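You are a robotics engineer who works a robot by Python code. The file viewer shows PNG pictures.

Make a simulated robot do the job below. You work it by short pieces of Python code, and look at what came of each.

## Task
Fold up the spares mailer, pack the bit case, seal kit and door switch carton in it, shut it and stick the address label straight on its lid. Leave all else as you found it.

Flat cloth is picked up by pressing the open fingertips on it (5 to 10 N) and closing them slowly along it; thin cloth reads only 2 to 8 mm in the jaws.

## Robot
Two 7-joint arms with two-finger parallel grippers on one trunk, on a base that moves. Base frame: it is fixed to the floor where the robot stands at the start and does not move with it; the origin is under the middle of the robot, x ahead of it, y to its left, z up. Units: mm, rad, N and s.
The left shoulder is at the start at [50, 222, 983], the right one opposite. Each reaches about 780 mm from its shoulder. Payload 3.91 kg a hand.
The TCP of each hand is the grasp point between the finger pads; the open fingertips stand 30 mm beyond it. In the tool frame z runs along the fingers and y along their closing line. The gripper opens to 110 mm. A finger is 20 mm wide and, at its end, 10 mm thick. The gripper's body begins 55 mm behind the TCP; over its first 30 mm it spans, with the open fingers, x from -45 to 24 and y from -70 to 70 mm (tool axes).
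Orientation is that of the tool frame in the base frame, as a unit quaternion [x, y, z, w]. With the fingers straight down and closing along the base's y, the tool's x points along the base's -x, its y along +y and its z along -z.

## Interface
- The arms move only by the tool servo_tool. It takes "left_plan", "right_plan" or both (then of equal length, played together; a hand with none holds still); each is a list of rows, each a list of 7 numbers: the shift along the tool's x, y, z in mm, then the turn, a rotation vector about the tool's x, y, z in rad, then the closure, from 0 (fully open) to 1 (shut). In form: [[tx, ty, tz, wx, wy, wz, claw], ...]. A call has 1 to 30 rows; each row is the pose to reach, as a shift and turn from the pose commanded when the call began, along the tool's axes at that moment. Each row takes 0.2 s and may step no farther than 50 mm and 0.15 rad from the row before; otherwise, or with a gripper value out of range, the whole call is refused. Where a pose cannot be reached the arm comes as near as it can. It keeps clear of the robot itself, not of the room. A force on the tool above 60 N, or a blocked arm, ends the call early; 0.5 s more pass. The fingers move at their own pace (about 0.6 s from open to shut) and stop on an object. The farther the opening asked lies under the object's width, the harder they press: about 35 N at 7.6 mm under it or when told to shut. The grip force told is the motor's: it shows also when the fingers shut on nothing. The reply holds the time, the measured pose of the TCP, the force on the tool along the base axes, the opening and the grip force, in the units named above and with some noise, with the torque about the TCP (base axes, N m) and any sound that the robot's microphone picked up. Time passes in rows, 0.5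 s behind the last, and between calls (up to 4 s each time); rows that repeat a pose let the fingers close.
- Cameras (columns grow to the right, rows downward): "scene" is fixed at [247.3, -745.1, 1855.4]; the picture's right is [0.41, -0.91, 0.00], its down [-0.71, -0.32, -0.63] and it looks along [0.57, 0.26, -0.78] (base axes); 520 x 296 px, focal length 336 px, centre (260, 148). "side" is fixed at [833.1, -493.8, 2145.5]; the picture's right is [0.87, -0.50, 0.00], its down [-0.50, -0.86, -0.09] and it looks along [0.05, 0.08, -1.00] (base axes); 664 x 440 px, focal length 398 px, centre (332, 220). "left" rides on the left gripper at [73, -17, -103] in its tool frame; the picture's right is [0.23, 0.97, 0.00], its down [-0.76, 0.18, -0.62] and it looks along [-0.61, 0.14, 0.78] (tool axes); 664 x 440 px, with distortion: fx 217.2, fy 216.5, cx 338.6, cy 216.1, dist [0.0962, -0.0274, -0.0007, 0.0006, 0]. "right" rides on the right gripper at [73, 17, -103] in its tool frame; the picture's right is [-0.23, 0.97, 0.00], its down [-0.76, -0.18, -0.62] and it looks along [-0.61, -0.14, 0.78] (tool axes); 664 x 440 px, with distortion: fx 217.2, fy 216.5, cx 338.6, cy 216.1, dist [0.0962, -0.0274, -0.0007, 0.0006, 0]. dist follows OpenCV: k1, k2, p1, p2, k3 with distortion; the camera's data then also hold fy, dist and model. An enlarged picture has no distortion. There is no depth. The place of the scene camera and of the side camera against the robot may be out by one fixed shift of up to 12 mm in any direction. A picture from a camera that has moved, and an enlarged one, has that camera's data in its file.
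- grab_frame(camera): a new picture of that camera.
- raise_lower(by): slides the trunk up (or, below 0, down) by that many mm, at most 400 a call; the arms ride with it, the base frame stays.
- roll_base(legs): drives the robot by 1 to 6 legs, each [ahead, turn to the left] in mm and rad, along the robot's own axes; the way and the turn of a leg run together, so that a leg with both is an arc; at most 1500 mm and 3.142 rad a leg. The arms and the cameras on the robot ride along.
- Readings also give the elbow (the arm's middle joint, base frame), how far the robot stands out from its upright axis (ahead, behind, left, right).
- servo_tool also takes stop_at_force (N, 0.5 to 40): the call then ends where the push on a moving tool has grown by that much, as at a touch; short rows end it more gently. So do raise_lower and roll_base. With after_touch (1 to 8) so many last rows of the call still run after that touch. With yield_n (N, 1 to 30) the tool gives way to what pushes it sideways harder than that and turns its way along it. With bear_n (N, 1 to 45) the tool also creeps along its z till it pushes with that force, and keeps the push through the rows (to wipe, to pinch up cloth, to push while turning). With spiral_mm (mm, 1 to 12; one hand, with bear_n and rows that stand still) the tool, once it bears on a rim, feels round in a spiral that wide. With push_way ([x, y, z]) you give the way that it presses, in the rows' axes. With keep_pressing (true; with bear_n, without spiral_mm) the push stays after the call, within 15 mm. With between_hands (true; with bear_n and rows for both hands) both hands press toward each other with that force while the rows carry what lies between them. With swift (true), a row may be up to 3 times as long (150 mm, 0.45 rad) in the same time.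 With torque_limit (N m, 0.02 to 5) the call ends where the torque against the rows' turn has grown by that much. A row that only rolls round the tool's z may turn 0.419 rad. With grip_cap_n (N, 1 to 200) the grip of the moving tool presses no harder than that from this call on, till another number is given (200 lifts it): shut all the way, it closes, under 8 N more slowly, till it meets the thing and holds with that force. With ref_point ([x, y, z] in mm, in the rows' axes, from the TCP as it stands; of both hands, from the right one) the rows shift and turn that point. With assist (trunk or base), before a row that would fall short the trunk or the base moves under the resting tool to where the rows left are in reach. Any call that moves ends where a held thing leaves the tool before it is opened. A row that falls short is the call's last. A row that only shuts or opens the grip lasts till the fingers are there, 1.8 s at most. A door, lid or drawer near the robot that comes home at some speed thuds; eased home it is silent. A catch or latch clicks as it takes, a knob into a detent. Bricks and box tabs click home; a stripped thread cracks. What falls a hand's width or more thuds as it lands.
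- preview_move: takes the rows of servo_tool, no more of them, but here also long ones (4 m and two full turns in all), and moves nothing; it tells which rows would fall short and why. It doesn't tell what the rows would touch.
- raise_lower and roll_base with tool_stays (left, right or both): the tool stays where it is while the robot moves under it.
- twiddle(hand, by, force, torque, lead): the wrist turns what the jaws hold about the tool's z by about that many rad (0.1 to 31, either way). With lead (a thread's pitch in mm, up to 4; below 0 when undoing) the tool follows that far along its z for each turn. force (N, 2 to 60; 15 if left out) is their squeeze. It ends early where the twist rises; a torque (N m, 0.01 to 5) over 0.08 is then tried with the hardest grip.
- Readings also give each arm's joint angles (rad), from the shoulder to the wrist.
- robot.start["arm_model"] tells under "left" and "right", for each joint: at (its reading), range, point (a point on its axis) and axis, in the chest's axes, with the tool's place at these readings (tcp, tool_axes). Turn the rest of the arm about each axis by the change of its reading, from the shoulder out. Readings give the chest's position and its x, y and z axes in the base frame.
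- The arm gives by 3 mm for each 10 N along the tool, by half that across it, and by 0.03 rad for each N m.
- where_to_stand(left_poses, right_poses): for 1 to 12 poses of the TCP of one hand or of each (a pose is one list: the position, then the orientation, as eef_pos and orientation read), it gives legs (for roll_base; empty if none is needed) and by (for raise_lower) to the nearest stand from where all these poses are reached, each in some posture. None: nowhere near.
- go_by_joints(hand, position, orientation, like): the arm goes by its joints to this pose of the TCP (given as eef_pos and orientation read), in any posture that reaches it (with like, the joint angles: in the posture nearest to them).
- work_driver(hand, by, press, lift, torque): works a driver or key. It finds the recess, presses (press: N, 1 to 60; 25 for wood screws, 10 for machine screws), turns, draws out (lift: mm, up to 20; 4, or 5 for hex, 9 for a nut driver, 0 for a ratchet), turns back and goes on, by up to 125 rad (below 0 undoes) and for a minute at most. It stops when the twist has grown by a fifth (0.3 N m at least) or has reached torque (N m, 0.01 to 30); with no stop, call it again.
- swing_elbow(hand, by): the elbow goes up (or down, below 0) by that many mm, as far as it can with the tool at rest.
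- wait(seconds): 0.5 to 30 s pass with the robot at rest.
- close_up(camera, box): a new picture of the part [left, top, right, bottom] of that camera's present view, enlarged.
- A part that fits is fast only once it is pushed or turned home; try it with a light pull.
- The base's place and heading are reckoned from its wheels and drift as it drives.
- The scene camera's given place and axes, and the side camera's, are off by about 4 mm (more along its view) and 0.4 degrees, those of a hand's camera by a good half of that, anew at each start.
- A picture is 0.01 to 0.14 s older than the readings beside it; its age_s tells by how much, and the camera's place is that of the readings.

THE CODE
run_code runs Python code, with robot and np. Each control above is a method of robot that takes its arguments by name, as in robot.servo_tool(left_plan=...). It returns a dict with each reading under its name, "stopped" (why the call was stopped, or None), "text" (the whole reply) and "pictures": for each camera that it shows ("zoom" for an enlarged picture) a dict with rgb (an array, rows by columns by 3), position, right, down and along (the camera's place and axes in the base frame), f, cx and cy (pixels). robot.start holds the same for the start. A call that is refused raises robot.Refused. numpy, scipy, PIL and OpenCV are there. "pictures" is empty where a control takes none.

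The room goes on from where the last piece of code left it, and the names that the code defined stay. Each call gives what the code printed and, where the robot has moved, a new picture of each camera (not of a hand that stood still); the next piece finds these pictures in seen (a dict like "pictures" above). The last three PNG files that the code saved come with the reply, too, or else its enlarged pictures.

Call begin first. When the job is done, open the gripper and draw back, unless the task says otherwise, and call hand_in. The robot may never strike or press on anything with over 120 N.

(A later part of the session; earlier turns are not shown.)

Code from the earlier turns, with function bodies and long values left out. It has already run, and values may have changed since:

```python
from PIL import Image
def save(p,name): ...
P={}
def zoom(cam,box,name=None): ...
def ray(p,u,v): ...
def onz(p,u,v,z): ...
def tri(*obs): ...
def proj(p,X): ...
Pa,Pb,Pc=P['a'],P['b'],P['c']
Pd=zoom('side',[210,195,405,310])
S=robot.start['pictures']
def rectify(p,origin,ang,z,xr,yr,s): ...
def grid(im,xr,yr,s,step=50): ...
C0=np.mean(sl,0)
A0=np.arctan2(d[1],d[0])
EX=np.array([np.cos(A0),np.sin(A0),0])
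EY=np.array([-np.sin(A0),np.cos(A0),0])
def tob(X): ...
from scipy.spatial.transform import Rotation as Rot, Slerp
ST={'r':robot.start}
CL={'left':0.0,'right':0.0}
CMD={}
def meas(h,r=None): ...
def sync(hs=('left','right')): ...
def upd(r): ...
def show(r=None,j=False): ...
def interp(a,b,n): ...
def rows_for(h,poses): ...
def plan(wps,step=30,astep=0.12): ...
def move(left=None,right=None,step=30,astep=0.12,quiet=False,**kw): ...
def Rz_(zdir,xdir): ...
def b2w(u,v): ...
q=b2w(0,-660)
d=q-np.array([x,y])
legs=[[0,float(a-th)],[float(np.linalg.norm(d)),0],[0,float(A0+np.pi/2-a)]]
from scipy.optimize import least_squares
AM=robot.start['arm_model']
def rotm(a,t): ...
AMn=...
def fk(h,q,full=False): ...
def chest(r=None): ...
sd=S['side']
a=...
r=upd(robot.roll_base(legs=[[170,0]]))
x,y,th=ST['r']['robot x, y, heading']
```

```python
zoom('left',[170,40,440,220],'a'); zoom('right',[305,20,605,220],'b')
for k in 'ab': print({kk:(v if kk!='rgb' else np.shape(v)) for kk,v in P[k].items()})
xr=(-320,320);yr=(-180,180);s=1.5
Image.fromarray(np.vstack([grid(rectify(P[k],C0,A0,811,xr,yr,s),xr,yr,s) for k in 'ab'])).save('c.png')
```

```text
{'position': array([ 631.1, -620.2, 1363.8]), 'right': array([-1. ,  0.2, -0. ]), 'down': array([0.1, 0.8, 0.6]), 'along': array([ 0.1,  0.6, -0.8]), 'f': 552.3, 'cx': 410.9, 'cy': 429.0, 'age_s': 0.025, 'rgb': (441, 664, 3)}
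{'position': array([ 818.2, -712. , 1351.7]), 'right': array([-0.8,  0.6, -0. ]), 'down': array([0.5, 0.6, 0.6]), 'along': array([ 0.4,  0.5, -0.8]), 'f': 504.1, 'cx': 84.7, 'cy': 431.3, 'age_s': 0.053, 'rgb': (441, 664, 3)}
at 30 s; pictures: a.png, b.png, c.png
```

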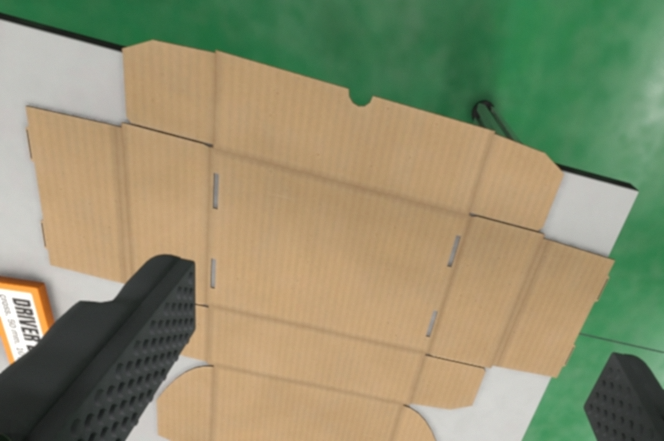

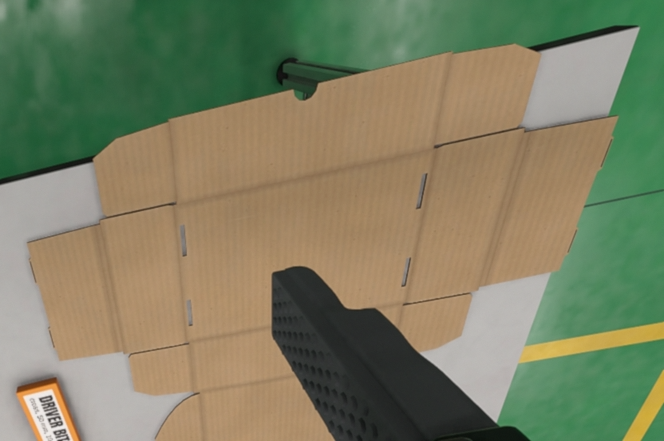

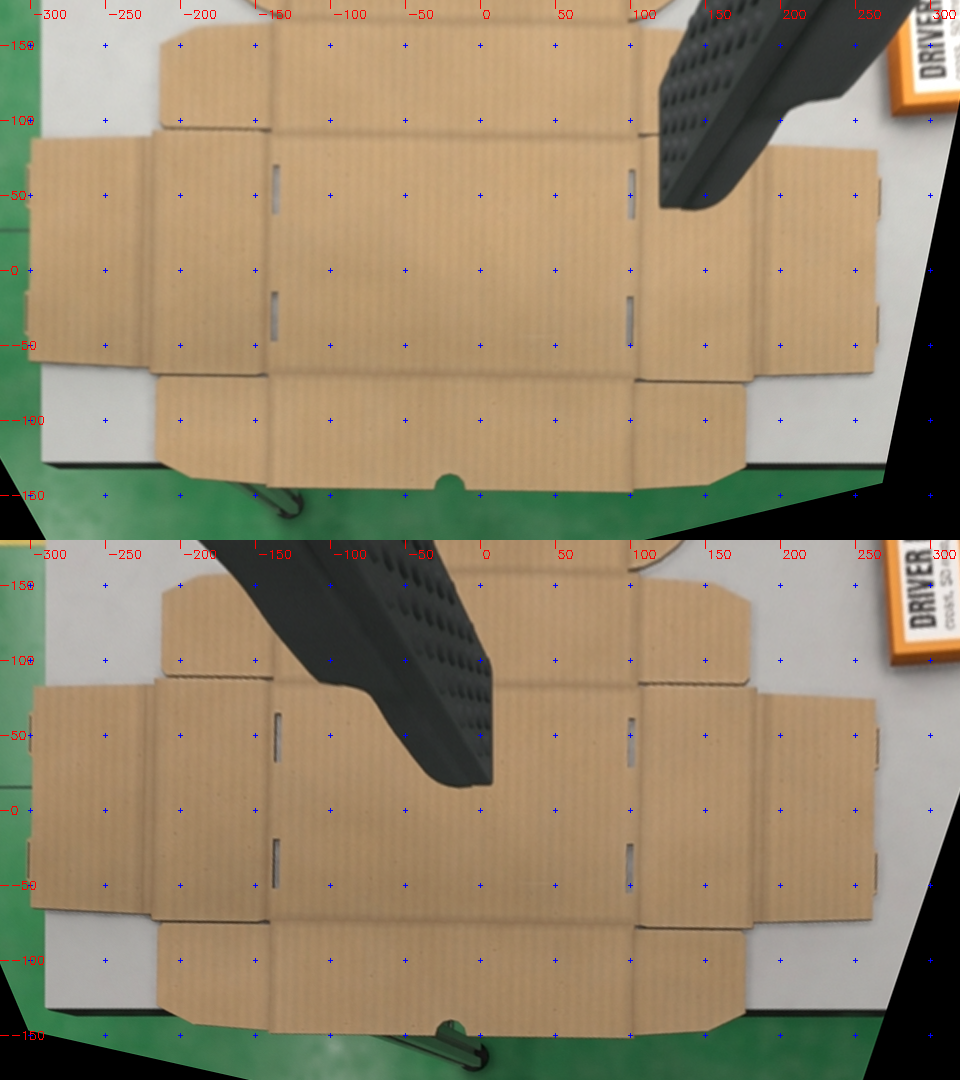

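```python
WO=C0+EX*(-19)+EY*6; WO[2]=801; WA=A0-np.radians(0.75)
RW=rotm([0,0,1],WA)
def W(p): return WO+RW@np.array(p,float)
def iW(p): return RW.T@(np.array(p,float)-WO)
def O(z,x): return RW@Rz_(z,x)
def wp(p=None,R=None,c=None): return (None if p is None else W(p),R,c)
def cur(h): return iW(CMD[h][0])
def st(j=False):
    r=ST['r']
    for h in ('left','right'):
        p,R=meas(h,r); Rl=RW.T@R
        print(h,'tcp',iW(p),'z',np.round(Rl[:,2],2).tolist(),'x',np.round(Rl[:,0],2).tolist(),'F',RW.T@np.array(r[h+'_contact_force']),'w',r[h+'_width'],'gf',r[h+'_finger_force'],'elb',iW(r[h+'_elbow']), ('q',r[h+'_joint angles']) if j else '')
    print('t',r['t'],'stopped',r['stopped'],'chest',iW(r['chest position']))
def prev(left=None,right=None,step=45,astep=0.14):
    wps={h:w for h,w in (('left',left),('right',right)) if w is not None}
    pl=plan(wps,1e9,2.0)
    t=robot.preview_move(**{h+'_plan':rows_for(h,pl[h]) for h in pl})['text']; print(t); return t
st(True)
R1=O([-1,0,0],[0,0,1])
prev(right=[wp([100,-100,330],R1)])
R1b=O([-1,0,0],[0,0,-1])
prev(right=[wp([100,-100,330],R1b)])
R1c=O([-1,0,0],[0,-1,0])
prev(right=[wp([100,-100,330],R1c)])
```

```text
left tcp [ -44.1 -156.9  458.9] z [0.0, 0.0, -1.0] x [0.02, -1.0, 0.0] F [0.2 1.  0.2] w 110.3 gf 0.0 elb [-292.4 -228.6  513.7] ('q', [2.238, 0.302, -1.335, 1.454, -0.923, 2.014, -1.759])
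right tcp [ 199.5 -161.8  449.3] z [0.0, 0.0, -1.0] x [0.02, -1.0, -0.0] F [ 0.2  0.5 -0.1] w 109.9 gf 0.0 elb [ 392.8 -368.1  567.9] ('q', [-0.246, 2.501, 0.881, 1.703, -0.606, 1.759, -2.363])
t 29.7 stopped None chest [   6.6 -495.9  332.4]
every row is in reach
right hand would fall short: row 2 (row 2: joint 1, 7 at its end (1 is at the shoulder); short by 64.0 mm and 0.803 rad; another posture of the arm reaches the last pose; with assist the robot looks for a place from which the rows are in reach)
right hand would fall short: row 1 (row 1: joint 1, 7 at its end (1 is at the shoulder); short by 18.0 mm and 0.157 rad; another posture of the arm reaches the last pose; with assist the robot looks for a place from which the rows are in reach)
at 30 s; pictures: scene, side
```

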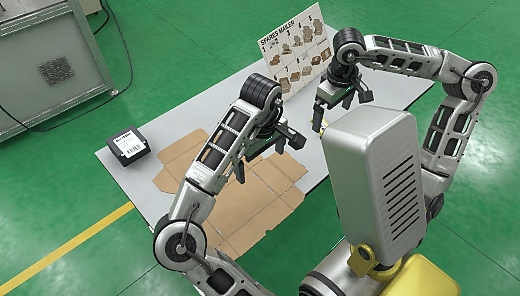

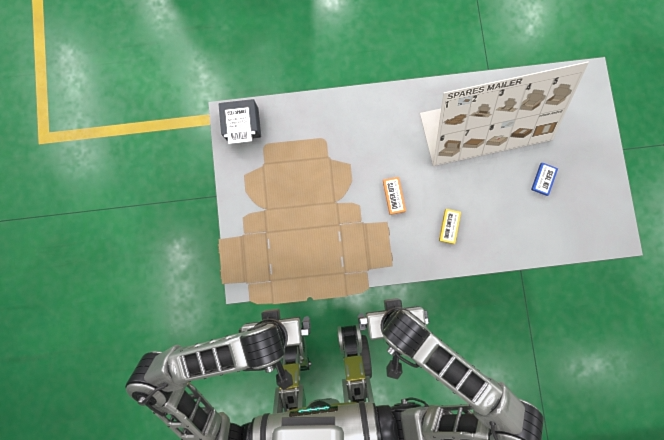

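```python
Rl=O([0,0,-1],[0,-1,0])
r=move(left=[wp([-200,-120,400],Rl)])
r=move(right=[wp([100,-60,400],R1)]); st(True)
def zoom_at(cam,Xw,half,name=None):
    base=robot.grab_frame(camera=cam)['pictures'][cam]
    u,v=proj(base,Xw)[0]; H,Wd=np.shape(base['rgb'])[:2]; hh=half*H/Wd
    u=np.clip(u,half,Wd-half); v=np.clip(v,hh,H-hh)
    return zoom(cam,[float(u-half),float(v-hh),float(u+half),float(v+hh)],name)
pa=zoom_at('side',W([170,-60,400]),70,'a')
r=move(right=[wp(None,None,1.0)]); st()
pb=zoom_at('side',W([170,-60,400]),70,'b')
xr=(30,330);yr=(-160,40);s=3
Image.fromarray(np.vstack([grid(rectify(q,WO,WA,WO[2]+400,xr,yr,s),xr,yr,s,20) for q in (pa,pb)])).save('c.png')
```

```text
left tcp [-200.2 -120.   399.6] z [0.0, 0.0, -1.0] x [0.0, -1.0, -0.0] F [ 0.3 -0.1 -0.1] w 110.3 gf 0.1 elb [-412.  -288.6  489.7] ('q', [2.358, 0.771, -1.737, 1.696, -0.955, 1.878, -2.182])
right tcp [100.5 -58.2 398.5] z [-1.0, -0.0, -0.0] x [-0.0, 0.0, 1.0] F [-0.4 -0.2 -0.1] w 109.9 gf 0.2 elb [ 456.4 -288.1  447. ] ('q', [-0.848, 2.189, 0.848, 1.817, 0.518, 0.881, -1.808])
t 35.7 stopped None chest [   6.1 -495.1  333.6]
left tcp [-200.3 -120.   399.6] z [0.0, 0.0, -1.0] x [0.0, -1.0, -0.0] F [0.5 0.8 0.5] w 110.3 gf 0.1 elb [-412.  -288.6  489.7] 
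right tcp [100.5 -58.2 398.6] z [-1.0, -0.0, -0.0] x [-0.0, 0.0, 1.0] F [-0.1 -0.3  0.5] w 0.0 gf 21.4 elb [ 456.4 -288.1  447. ] 
t 36.6 stopped None chest [   6.1 -495.1  333.6]
at 37 s; pictures: scene, right, left, side, a.png, b.png, c.png
```

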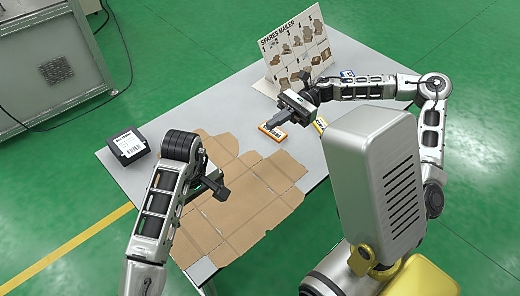

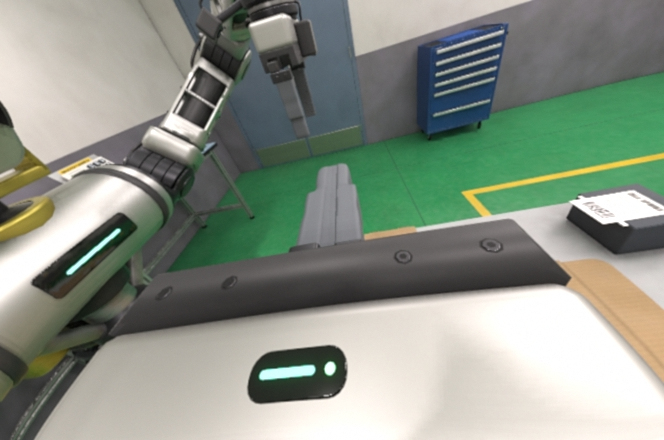

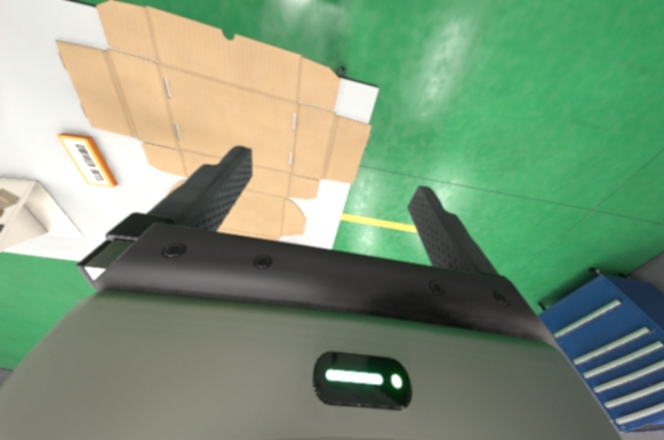

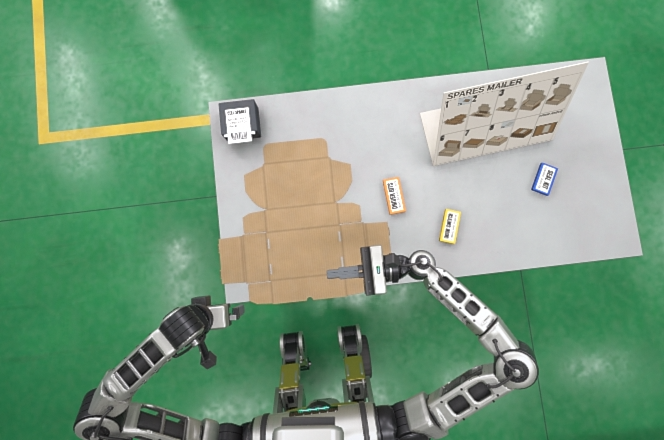

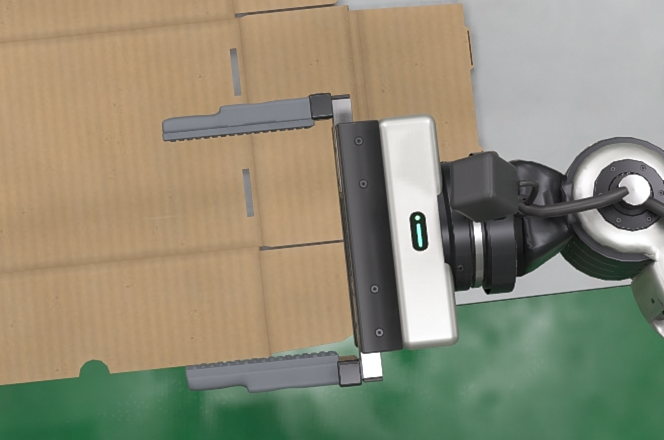

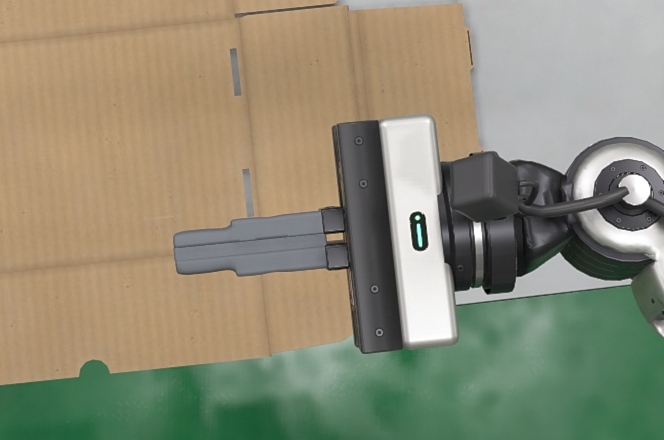

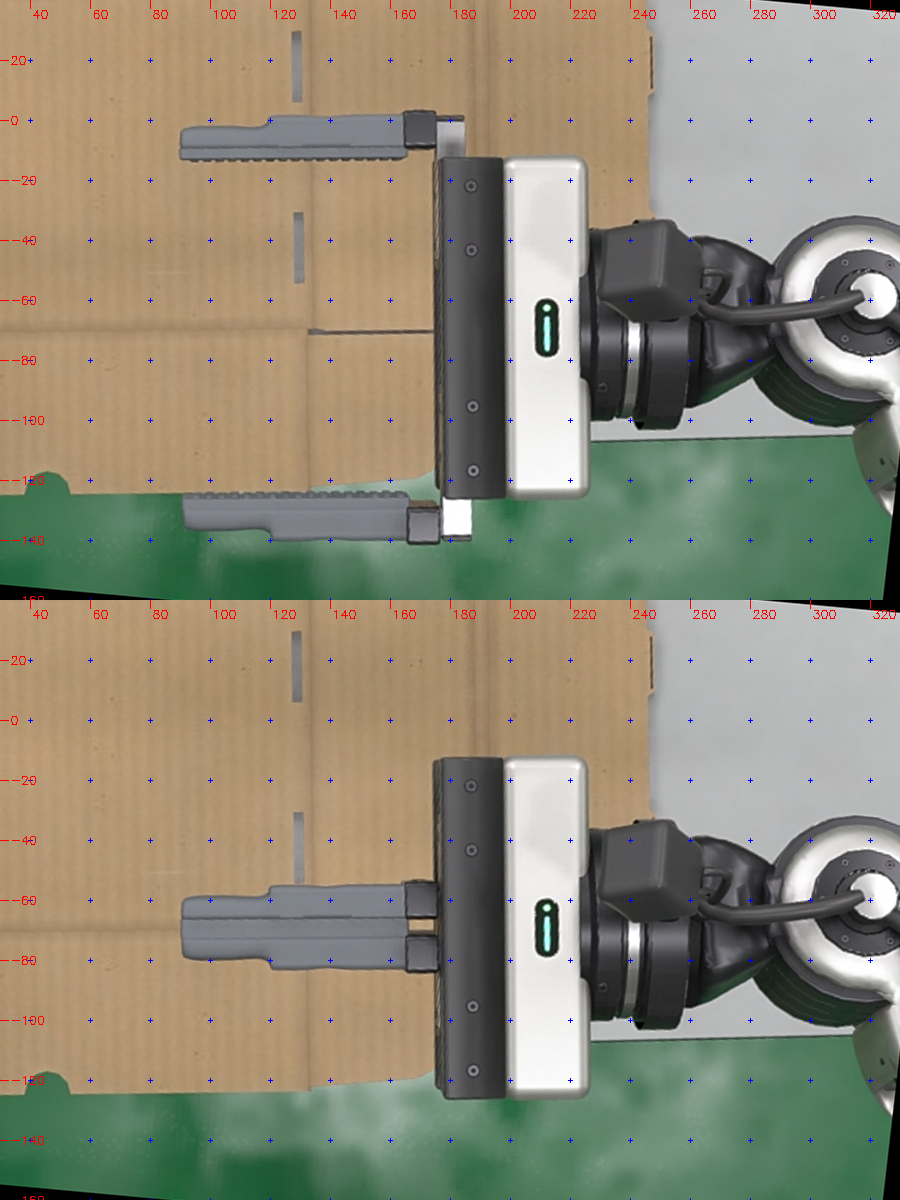

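```python
def tip(p,R,c=None,d=30): return (W(p)-R[:,2]*d,R,c)
def tipnow(h): 
    p,R=meas(h); return iW(p+R[:,2]*30)
r=move(right=[wp([250,-120,350],None)])
RL=O([0,0,-1],[-1,0,0])
prev(left=[tip([-60,20,200],RL,1),tip([-60,20,0],RL,1)])
r=move(left=[tip([-60,20,200],RL,1),tip([-60,20,35],RL,1)]); st(True)
r=move(left=[tip([-60,20,-10],RL,1)],step=3,stop_at_force=4); st(True); print(tipnow('left'))
```

```text
left hand would fall short: row 1, 2 (row 1: joint 7 at its end (1 is at the shoulder); short by 106.0 mm and 0.646 rad; another posture of the arm reaches the last pose; with assist the robot looks for a place from which the rows are in reach)
! left off by 245.1 0.62 stopped None
left tcp [-114.3  -36.4  297.3] z [-0.0, 0.0, -1.0] x [-0.81, -0.58, -0.0] F [ 0.6 -0.1 -0.7] w 0.0 gf 24.1 elb [-333.5 -176.2  364. ] ('q', [1.665, 0.452, -1.183, 1.522, -1.503, 2.002, -3.011])
right tcp [ 251.6 -119.6  348.9] z [-1.0, 0.0, 0.0] x [0.0, 0.0, 1.0] F [-1.2 -0.5 -0.2] w 0.0 gf 22.0 elb [ 521.6 -397.1  357. ] ('q', [-0.604, 1.676, 0.6, 1.848, 0.093, 1.216, -1.6])
t 40.8 stopped None chest [   7.3 -494.8  331.2]
! left off by 82.3 0.184 stopped None
left tcp [-112.2  -36.7  290.5] z [-0.0, 0.0, -1.0] x [-0.82, -0.57, -0.0] F [ 0.3  0.9 -0.2] w 0.0 gf 24.3 elb [-332.8 -175.6  358.7] ('q', [1.627, 0.449, -1.159, 1.539, -1.534, 2.005, -3.011])
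right tcp [ 251.5 -119.8  348.7] z [-1.0, 0.0, 0.0] x [0.0, 0.0, 1.0] F [-0.5 -0.  -0.8] w 0.0 gf 21.6 elb [ 520.5 -396.8  360.5] ('q', [-0.611, 1.676, 0.597, 1.848, 0.093, 1.216, -1.611])
t 41.7 stopped None chest [   6.9 -494.9  335.3]
[-112.2  -36.6  260.5]
at 42 s; pictures: scene, right, left, side
```

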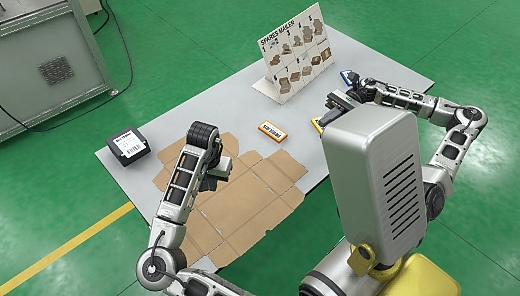

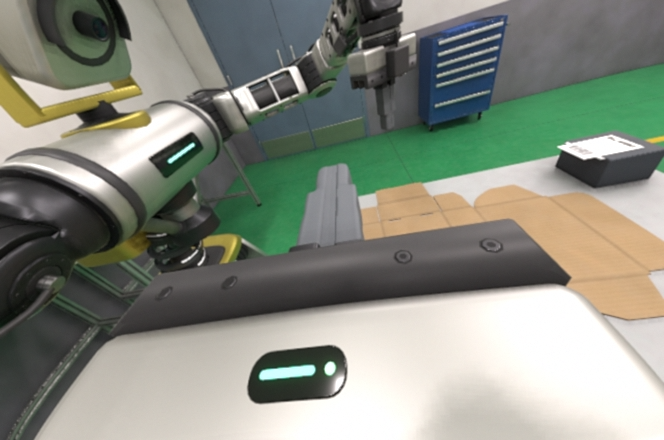

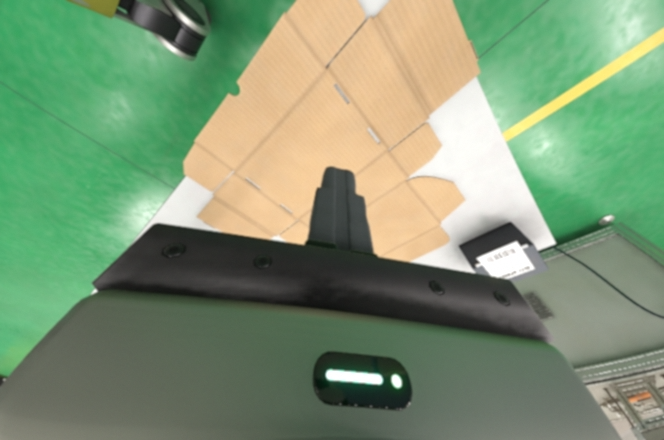

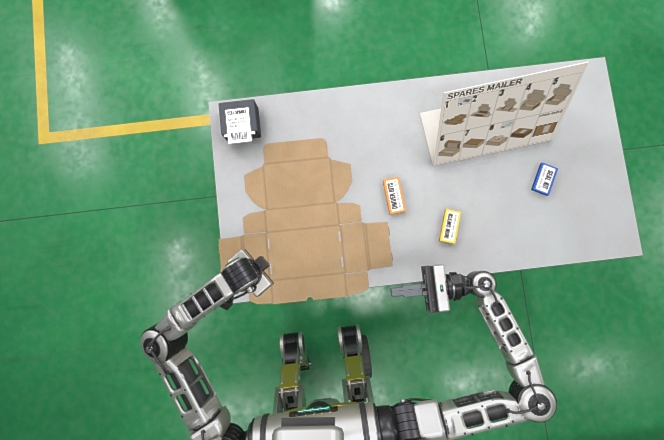

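```python
class Short(Exception): pass
def check(left=None,right=None):
    wps={h:w for h,w in (('left',left),('right',right)) if w is not None}
    pl=plan(wps,1e9,1.0); hs=list(pl); n=len(pl[hs[0]])
    idx=list(range(n)) if n<=30 else sorted(set(np.linspace(0,n-1,30).round().astype(int)))
    t=robot.preview_move(**{h+'_plan':rows_for(h,[pl[h][i] for i in idx]) for h in hs})['text']
    return ('every row is in reach' in t),t
def go(left=None,right=None,force=False,**kw):
    ok,t=check(left,right)
    if not ok:
        print('PREVIEW:',t)
        if not force: raise Short(t)
    r=move(left,right,**kw)
    if r['stopped'] and 'stop_at_force' not in kw: st(); raise Short('stopped: '+str(r['stopped']))
    return r
def ik(h,p,R,q0,cz=None,w=0.02):
    c,Rc=chest(); c=c.copy()
    if cz is not None: c[2]=WO[2]+cz
    pc=Rc.T@(p-c); Rt=Rc.T@R; m=AMn[h]; q=np.array(q0,float); lo=m['rg'][:,0]+0.02; hi=m['rg'][:,1]-0.02; q=np.clip(q,lo,hi)
    for it in range(150):
        pp,RR,pts,axs=fk(h,q,True)
        e=np.r_[(pc-pp)/300,Rot.from_matrix(Rt@RR.T).as_rotvec()]
        if np.linalg.norm(e)<1e-4: break
        J=np.vstack([np.cross(axs,pp-pts).T/300,axs.T]); free=np.ones(7)
        for k in range(3):
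            Jf=J*free; dq=Jf.T@np.linalg.solve(Jf@Jf.T+1e-3*np.eye(6),e)
            bad=((q+dq<lo)&(q<=lo+1e-6))|((q+dq>hi)&(q>=hi-1e-6))
            if not (bad&(free>0)).any(): break
            free[bad]=0
        dq*=min(1,0.3/max(1e-9,abs(dq).max())); q=np.clip(q+dq,lo,hi)
    return q,np.linalg.norm(e),iW(Rc@pts[3]+c),iW(Rc@pts[5]+c)
def iks(h,p,R,cz=None,n=25,top=4):
    m=AMn[h];rng=np.random.default_rng(0);out=[]
    for i in range(n):
        q,e,el,wr=ik(h,p,R,rng.uniform(m['rg'][:,0],m['rg'][:,1]),cz)
        if e<1e-3: out.append((min((q-m['rg'][:,0]).min(),(m['rg'][:,1]-q).min()),q,el))
    out.sort(key=lambda a:-a[0])
    for mg,q,el in out[:top]: print('  margin %.2f'%mg,np.round(q,2).tolist(),'elbow',el)
    if not out: print('  none')
    return out
for x in ([0,-1,0],[1,0,0],[0,1,0]):
    R=O([0,0,-1],x); print(x); iks('left',tip([-60,20,0],R)[0],R)
R=O([0.4,0,-1],[0,1,0]); iks('left',tip([-60,20,0],R)[0],R);
```

```text
[0, -1, 0]
  margin 0.50 [1.25, 0.25, -1.44, 1.19, 1.26, -1.5, 0.91] elbow [-275.1 -171.   245.4]
  margin 0.49 [1.23, 0.24, -1.4, 1.19, -1.91, 1.52, -2.24] elbow [-274.3 -172.4  240.7]
  margin 0.42 [1.17, 0.23, -1.29, 1.19, 1.14, -1.58, 0.88] elbow [-270.6 -177.5  224.9]
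  margin 0.17 [0.89, 0.06, -0.76, 1.19, -2.51, 1.84, -2.47] elbow [-226.4 -208.2  159.9]
[1, 0, 0]
  margin 0.53 [1.28, 0.25, -1.49, 1.19, -1.83, 1.47, -0.65] elbow [-276.  -168.8  253.2]
  margin 0.49 [1.54, 0.21, -1.95, 1.19, 1.69, -1.21, 2.51] elbow [-266.3 -155.6  320. ]
  margin 0.43 [1.65, 0.16, -2.14, 1.19, -1.26, 1.09, -0.66] elbow [-252.6 -153.4  347.3]
  margin 0.35 [1.09, 0.2, -1.15, 1.19, -2.13, 1.66, -0.73] elbow [-263.  -184.8  205.3]
[0, 1, 0]
  margin 0.33 [1.07, 0.19, -1.11, 1.19, 0.98, -1.68, -2.31] elbow [-260.3 -187.1  200. ]
  margin 0.20 [0.93, 0.1, -0.84, 1.19, 0.71, -1.81, -2.43] elbow [-235.6 -203.3  167.7]
  margin 0.17 [1.77, 0.06, -2.39, 1.19, -0.99, 0.95, 0.83] elbow [-225.9 -154.4  379.6]
  margin 0.02 [1.83, -0.02, -2.54, 1.19, -0.79, 0.87, 0.75] elbow [-205.6 -157.3  395.4]
  margin 0.78 [1.18, 0.45, -1.37, 1.28, -1.63, 1.23, 0.73] elbow [-333.  -194.4  233.2]
  margin 0.59 [0.98, 0.38, -1.03, 1.28, -1.88, 1.42, 0.7] elbow [-315.5 -210.   187.4]
  margin 0.44 [0.85, 0.28, -0.77, 1.29, 1.05, -1.57, -2.51] elbow [-290.5 -222.8  155.9]
  margin 0.39 [0.82, 0.25, -0.7, 1.29, 0.99, -1.61, -2.54] elbow [-280.8 -226.7  147.5]
at 42 s; pictures: none, as the robot has not moved
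```

```python
sync()
RL=O([0,0,-1],[0,1,0])
r=go(left=[tip([-110,-30,220],O([0,0,-1],[0,-1,0])),tip([-90,0,200],O([0,0,-1],[1,0,0])),tip([-60,20,150],RL),tip([-60,20,30],RL)]); st(True)
r=go(left=[tip([-60,20,-10],RL,1)],step=3,stop_at_force=4); st(True); print(tipnow('left'))
```

```text
PREVIEW: left hand would fall short: row 4, 5, 6 (row 4: joint 7 at its end (1 is at the shoulder); short by 18.0 mm and 3.054 rad; another posture of the arm reaches the last pose; with assist the robot looks for a place from which the rows are in reach)
Traceback (most recent call last):
  File "code17", line 4, in <module>
    r=go(left=[tip([-110,-30,220],O([0,0,-1],[0,-1,0])),tip([-90,0,200],O([0,0,-1],[1,0,0])),tip([-60,20,150],RL),tip([-60,20,30],RL)]); st(True)
  File "code16", line 13, in go
    if not force: raise Short(t)
                  ^^^^^^^^^^^^^^
Short: left hand would fall short: row 4, 5, 6 (row 4: joint 7 at its end (1 is at the shoulder); short by 18.0 mm and 3.054 rad; another posture of the arm reaches the last pose; with assist the robot looks for a place from which the rows are in reach)
at 42 s; pictures: scene, side
```

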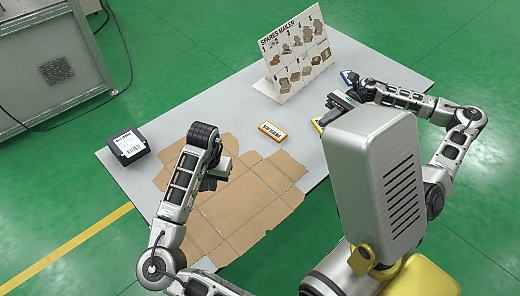

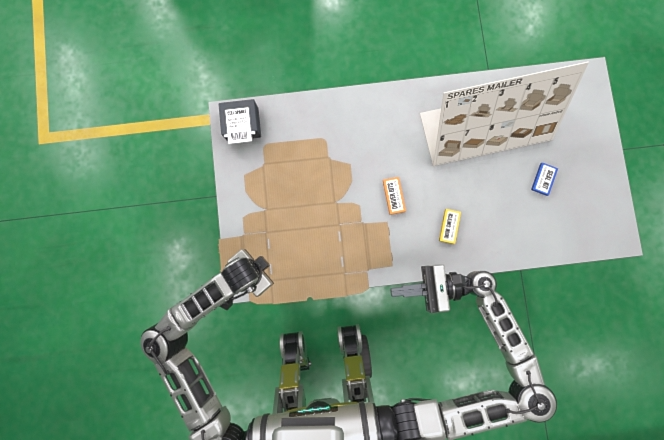

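```python
r=go(left=[tip([-110,-30,220],O([0,0,-1],[0,-1,0])),tip([-90,0,200],O([0,0,-1],[1,0,0]))])
r=go(left=[tip([-60,20,150],RL),tip([-60,20,30],RL)]); st(True)
r=go(left=[tip([-60,20,-10],RL,1)],step=3,stop_at_force=4); st(True); print(tipnow('left'))
```

```text
left tcp [-59.5  19.6  59.1] z [-0.0, -0.0, -1.0] x [-0.0, 1.0, -0.0] F [ 0.1 -0.6 -0.4] w 0.0 gf 24.2 elb [-275.7 -158.7  315.5] ('q', [1.532, 0.25, -1.799, 1.227, -1.525, 1.335, 0.96])
right tcp [ 251.7 -119.8  349. ] z [-1.0, -0.0, 0.0] x [0.0, 0.0, 1.0] F [-0.  -0.4 -0.1] w 0.0 gf 21.2 elb [ 522.3 -397.4  361. ] ('q', [-0.607, 1.676, 0.599, 1.848, 0.093, 1.216, -1.606])
t 50.7 stopped None chest [   8.3 -493.7  332.6]
! left off by 12.1 0.004 stopped stopped in row 12 (left hand): the force on the tool changed by as much as was asked; the commanded pose now lies on the row's line, as far along as the tool got
left tcp [-59.9  19.5  32.1] z [-0.0, -0.0, -1.0] x [-0.0, 1.0, -0.0] F [0.4 0.2 0.3] w 0.0 gf 24.3 elb [-270.8 -156.4  302.3] ('q', [1.504, 0.234, -1.848, 1.199, -1.524, 1.274, 0.951])
right tcp [ 251.7 -119.8  348.9] z [-1.0, 0.0, 0.0] x [0.0, 0.0, 1.0] F [ 0.2 -0.1  0.4] w 0.0 gf 21.2 elb [ 522.2 -398.   357.6] ('q', [-0.578, 1.679, 0.572, 1.847, 0.098, 1.216, -1.604])
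t 53.6 stopped stopped in row 12 (left hand): the force on the tool changed by as much as was asked; the commanded pose now lies on the row's line, as far along as the tool got chest [   5.7 -494.5  330.3]
[-60.   19.5   2.1]
at 54 s; pictures: scene, right, left, side
```

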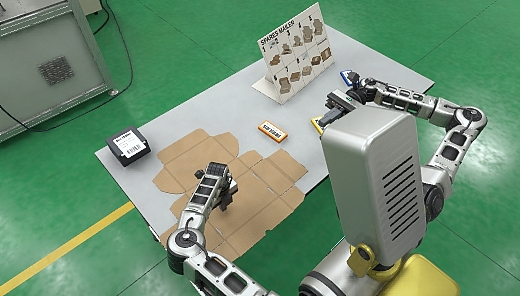

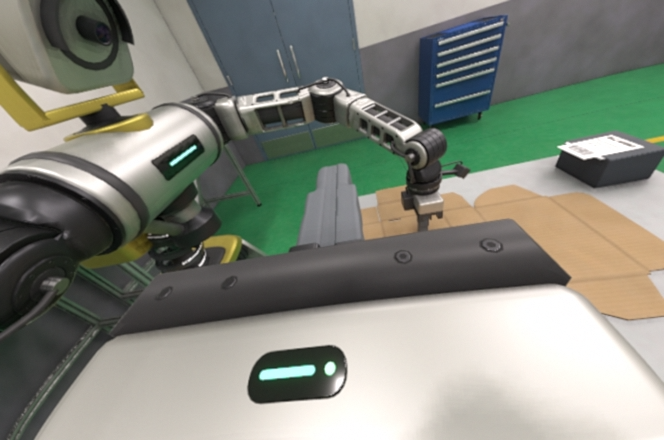

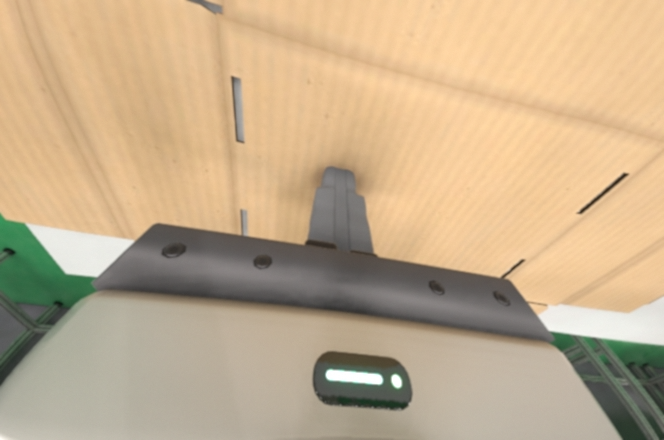

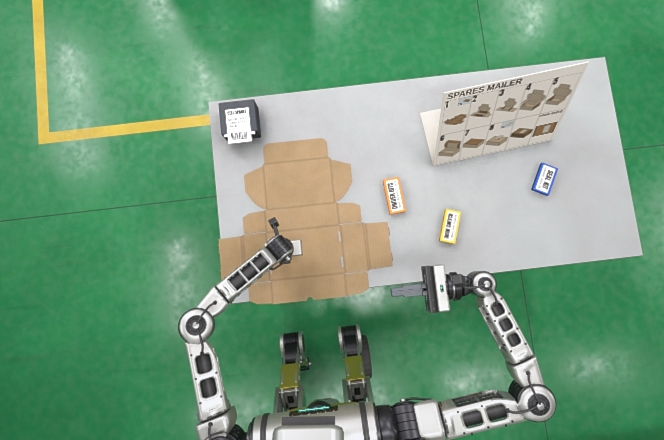

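```python
def press(h,n=12,rows=5,**kw):
    r=upd(robot.servo_tool(**{h+'_plan':[[0,0,0,0,0,0,CL[h]]]*rows},bear_n=n,keep_pressing=True,**kw)); sync([h])
    tx=[l for l in r['text'].split('\n') if l.split(':')[0] not in r]; print(tx); return r
press('left',12); st(); print(tipnow('left'))
def frame(cam): return robot.grab_frame(camera=cam)['pictures'][cam]
def top(p,z=2,xr=(-320,320),yr=(-180,400),s=1.6,step=50): return grid(rectify(p,WO,WA,WO[2]+z,xr,yr,s),xr,yr,s,step)
pl_=frame('left')
Image.fromarray(top(pl_,2,(-220,220),(-60,130),2.5,20)).save('a.png')
ps=zoom('side',[200,130,410,315])
Image.fromarray(top(ps)).save('b.png')
```

```text
[]
left tcp [-59.9  19.5  32. ] z [-0.0, 0.0, -1.0] x [-0.0, 1.0, 0.0] F [-1.7 -2.2 12.8] w 0.0 gf 24.1 elb [-271.9 -154.4  306.1] 
right tcp [ 250.6 -119.9  349.2] z [-1.0, -0.0, 0.0] x [0.0, 0.0, 1.0] F [-0.3  0.3  0.1] w 0.0 gf 21.5 elb [ 522.2 -398.   357.6] 
t 54.8 stopped None chest [   7.3 -495.5  329.9]
[-60.   19.6   2. ]
at 55 s; pictures: scene, right, side, a.png, b.png
```

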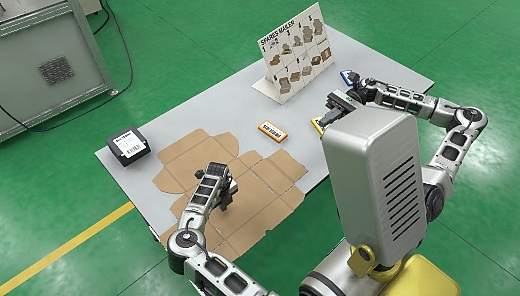

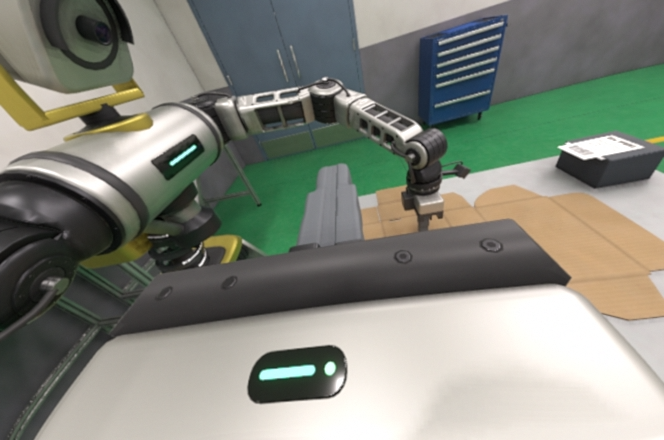

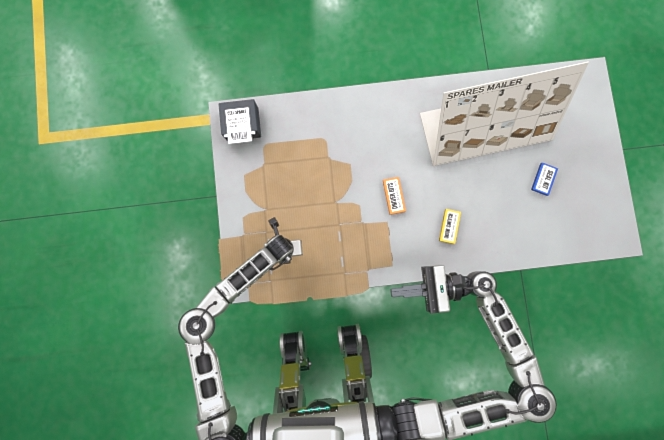

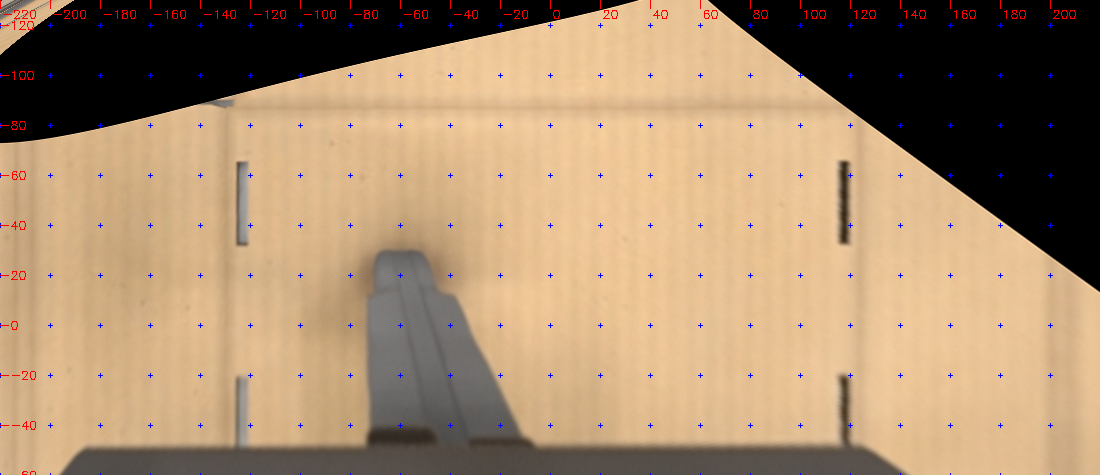

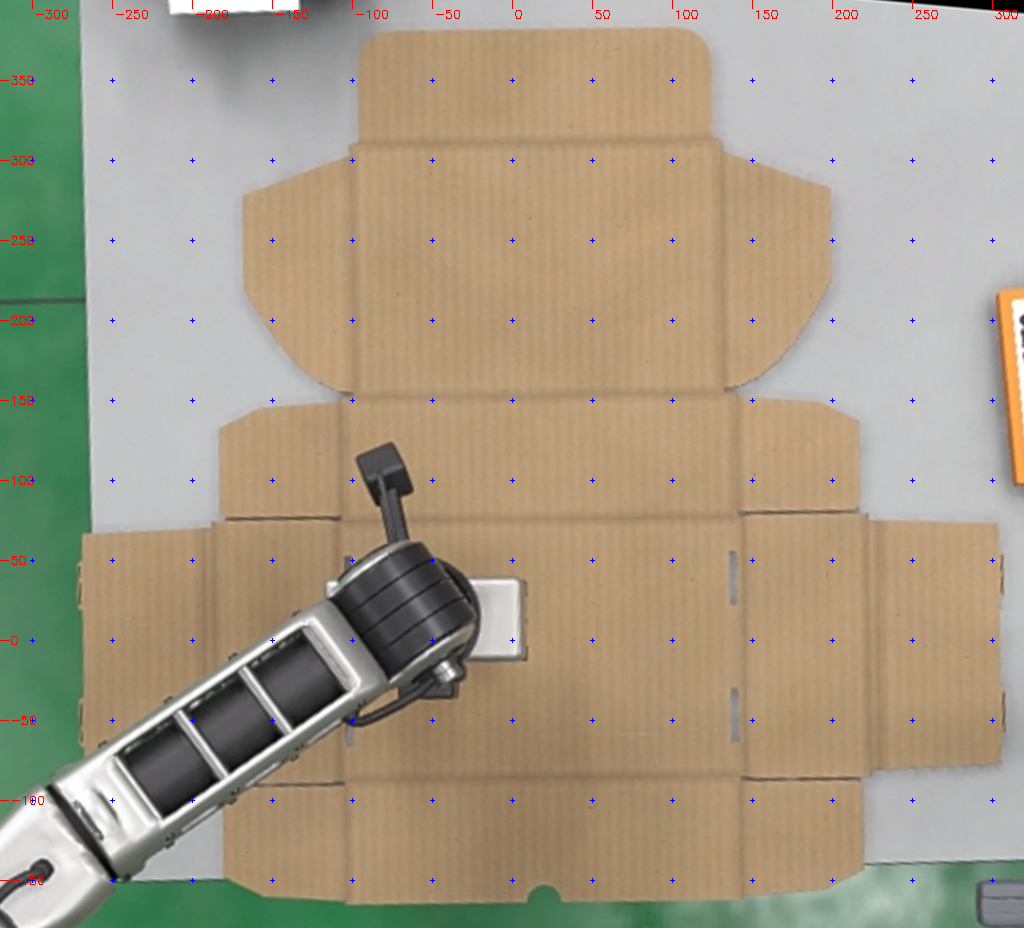

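```python
WO=W([-2.9,6.2,0]); WA+=np.radians(0.1); RW=rotm([0,0,1],WA)
CORR={}
def fixp(p,cam):
    if cam not in CORR: return p
    Rr,c0,dt=CORR[cam]; q=dict(p); q['position']=np.array(p['position'])+dt
    for k in ('right','down','along'): q[k]=Rr@np.array(p[k])
    return q
def fitcam(cam,obs):
    def res(x):
        CORR[cam]=(Rot.from_rotvec(x[:3]).as_matrix(),None,x[3:])
        e=[(proj(fixp(p,cam),W(X))[0]-uv)*1400/p['f'] for p,uv,X in obs]
        return np.r_[np.concatenate(e),x[0]/0.006,x[1]/0.006,x[2]/0.03,x[3]/40,x[4]/40,x[5]/10]
    s_=least_squares(res,np.zeros(6)); e=res(s_.x); print(cam,s_.x[:3]*57.3,s_.x[3:],'rms',np.sqrt(np.mean(e[:-6]**2)))
SL=[(-120.4,42.7,2),(-120.4,-42.7,2),(120.4,42.7,2),(120.4,-42.7,2)]
obs=[(Pd,np.array(uv),X) for uv,X in zip([(199,190),(207,276),(441,164),(450,251)],SL)]
obs+=[(Pc,np.array((188,299)),(-183.5,285.7,2)),(Pc,np.array((563,260)),(184,285.7,2))]
fitcam('side',obs)
obs=[(Pa,np.array(uv),X) for uv,X in zip([(200,135),(231,172),(309,55),(342,86)],SL)]
obs+=[(Pb,np.array((192,219)),(-183.5,285.7,2)),(Pb,np.array((425,69)),(184,285.7,2))]
fitcam('scene',obs)
_zoom=zoom
def zoom(cam,box,name=None):
    p=fixp(robot.close_up(camera=cam, box=box)['pictures']['zoom'],cam)
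    if name: save(p,name+'.png'); P[name]=p
    return p
def frame(cam): return fixp(robot.grab_frame(camera=cam)['pictures'][cam],cam)
def zat(cam,X,half,name=None):
    base=fixp(S[cam],cam) if cam in ('side','scene') else frame(cam)
    u,v=proj(base,W(X))[0]; H,Wd=np.shape(base['rgb'])[:2]; hh=half*H/Wd
    u=np.clip(u,half,Wd-half); v=np.clip(v,hh,H-hh)
    return zoom(cam,[float(u-half),float(v-hh),float(u+half),float(v+hh)],name)
print('tip at height',iW(onz(fixp(pb,'side'),175,253,WO[2]+400)),'true',[70.5+2.9,-58.2-6.2])
print('table corners',[iW(onz(fixp(p,'side'),*uv,800)) for p,uv in ((Pc,(63,43)),(Pd,(55,395)),(S['side'],(642,255)),(S['side'],(604,57)))])
print('label',[iW(tri((fixp(Pb,'scene'),*a),(fixp(Pc,'side'),*b))[0]) for a,b in (((71,96),(122,70)),((127,68),(204,61)),((171,116),(215,180)),((114,150),(132,189)))])
Image.fromarray(top(frame('side'),0,(-320,1150),(-200,620),0.8,100)).save('a.png')
```

```text
side [ 0.1  0.1 -0.6] [-12.8  16.6   1.1] rms 0.32998250409928986
scene [ 0.   0.2 -0.4] [-18.5  14.5   9.4] rms 0.7726800092359254
tip at height [ 72.4 -64.8 400. ] true [73.4, -64.4]
table corners [array([-286.1,  556.5,   -1. ]), array([-279. , -142.7,   -1. ]), array([1125.1, -124.9,   -1. ]), array([1114.6,  575.8,   -1. ])]
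label [array([-212.2,  491.7,   76.1]), array([-135.9,  494.8,   69.3]), array([-134.7,  377.6,   77.7]), array([-212.3,  377.4,   76.6])]
at 55 s; pictures: a.png
```

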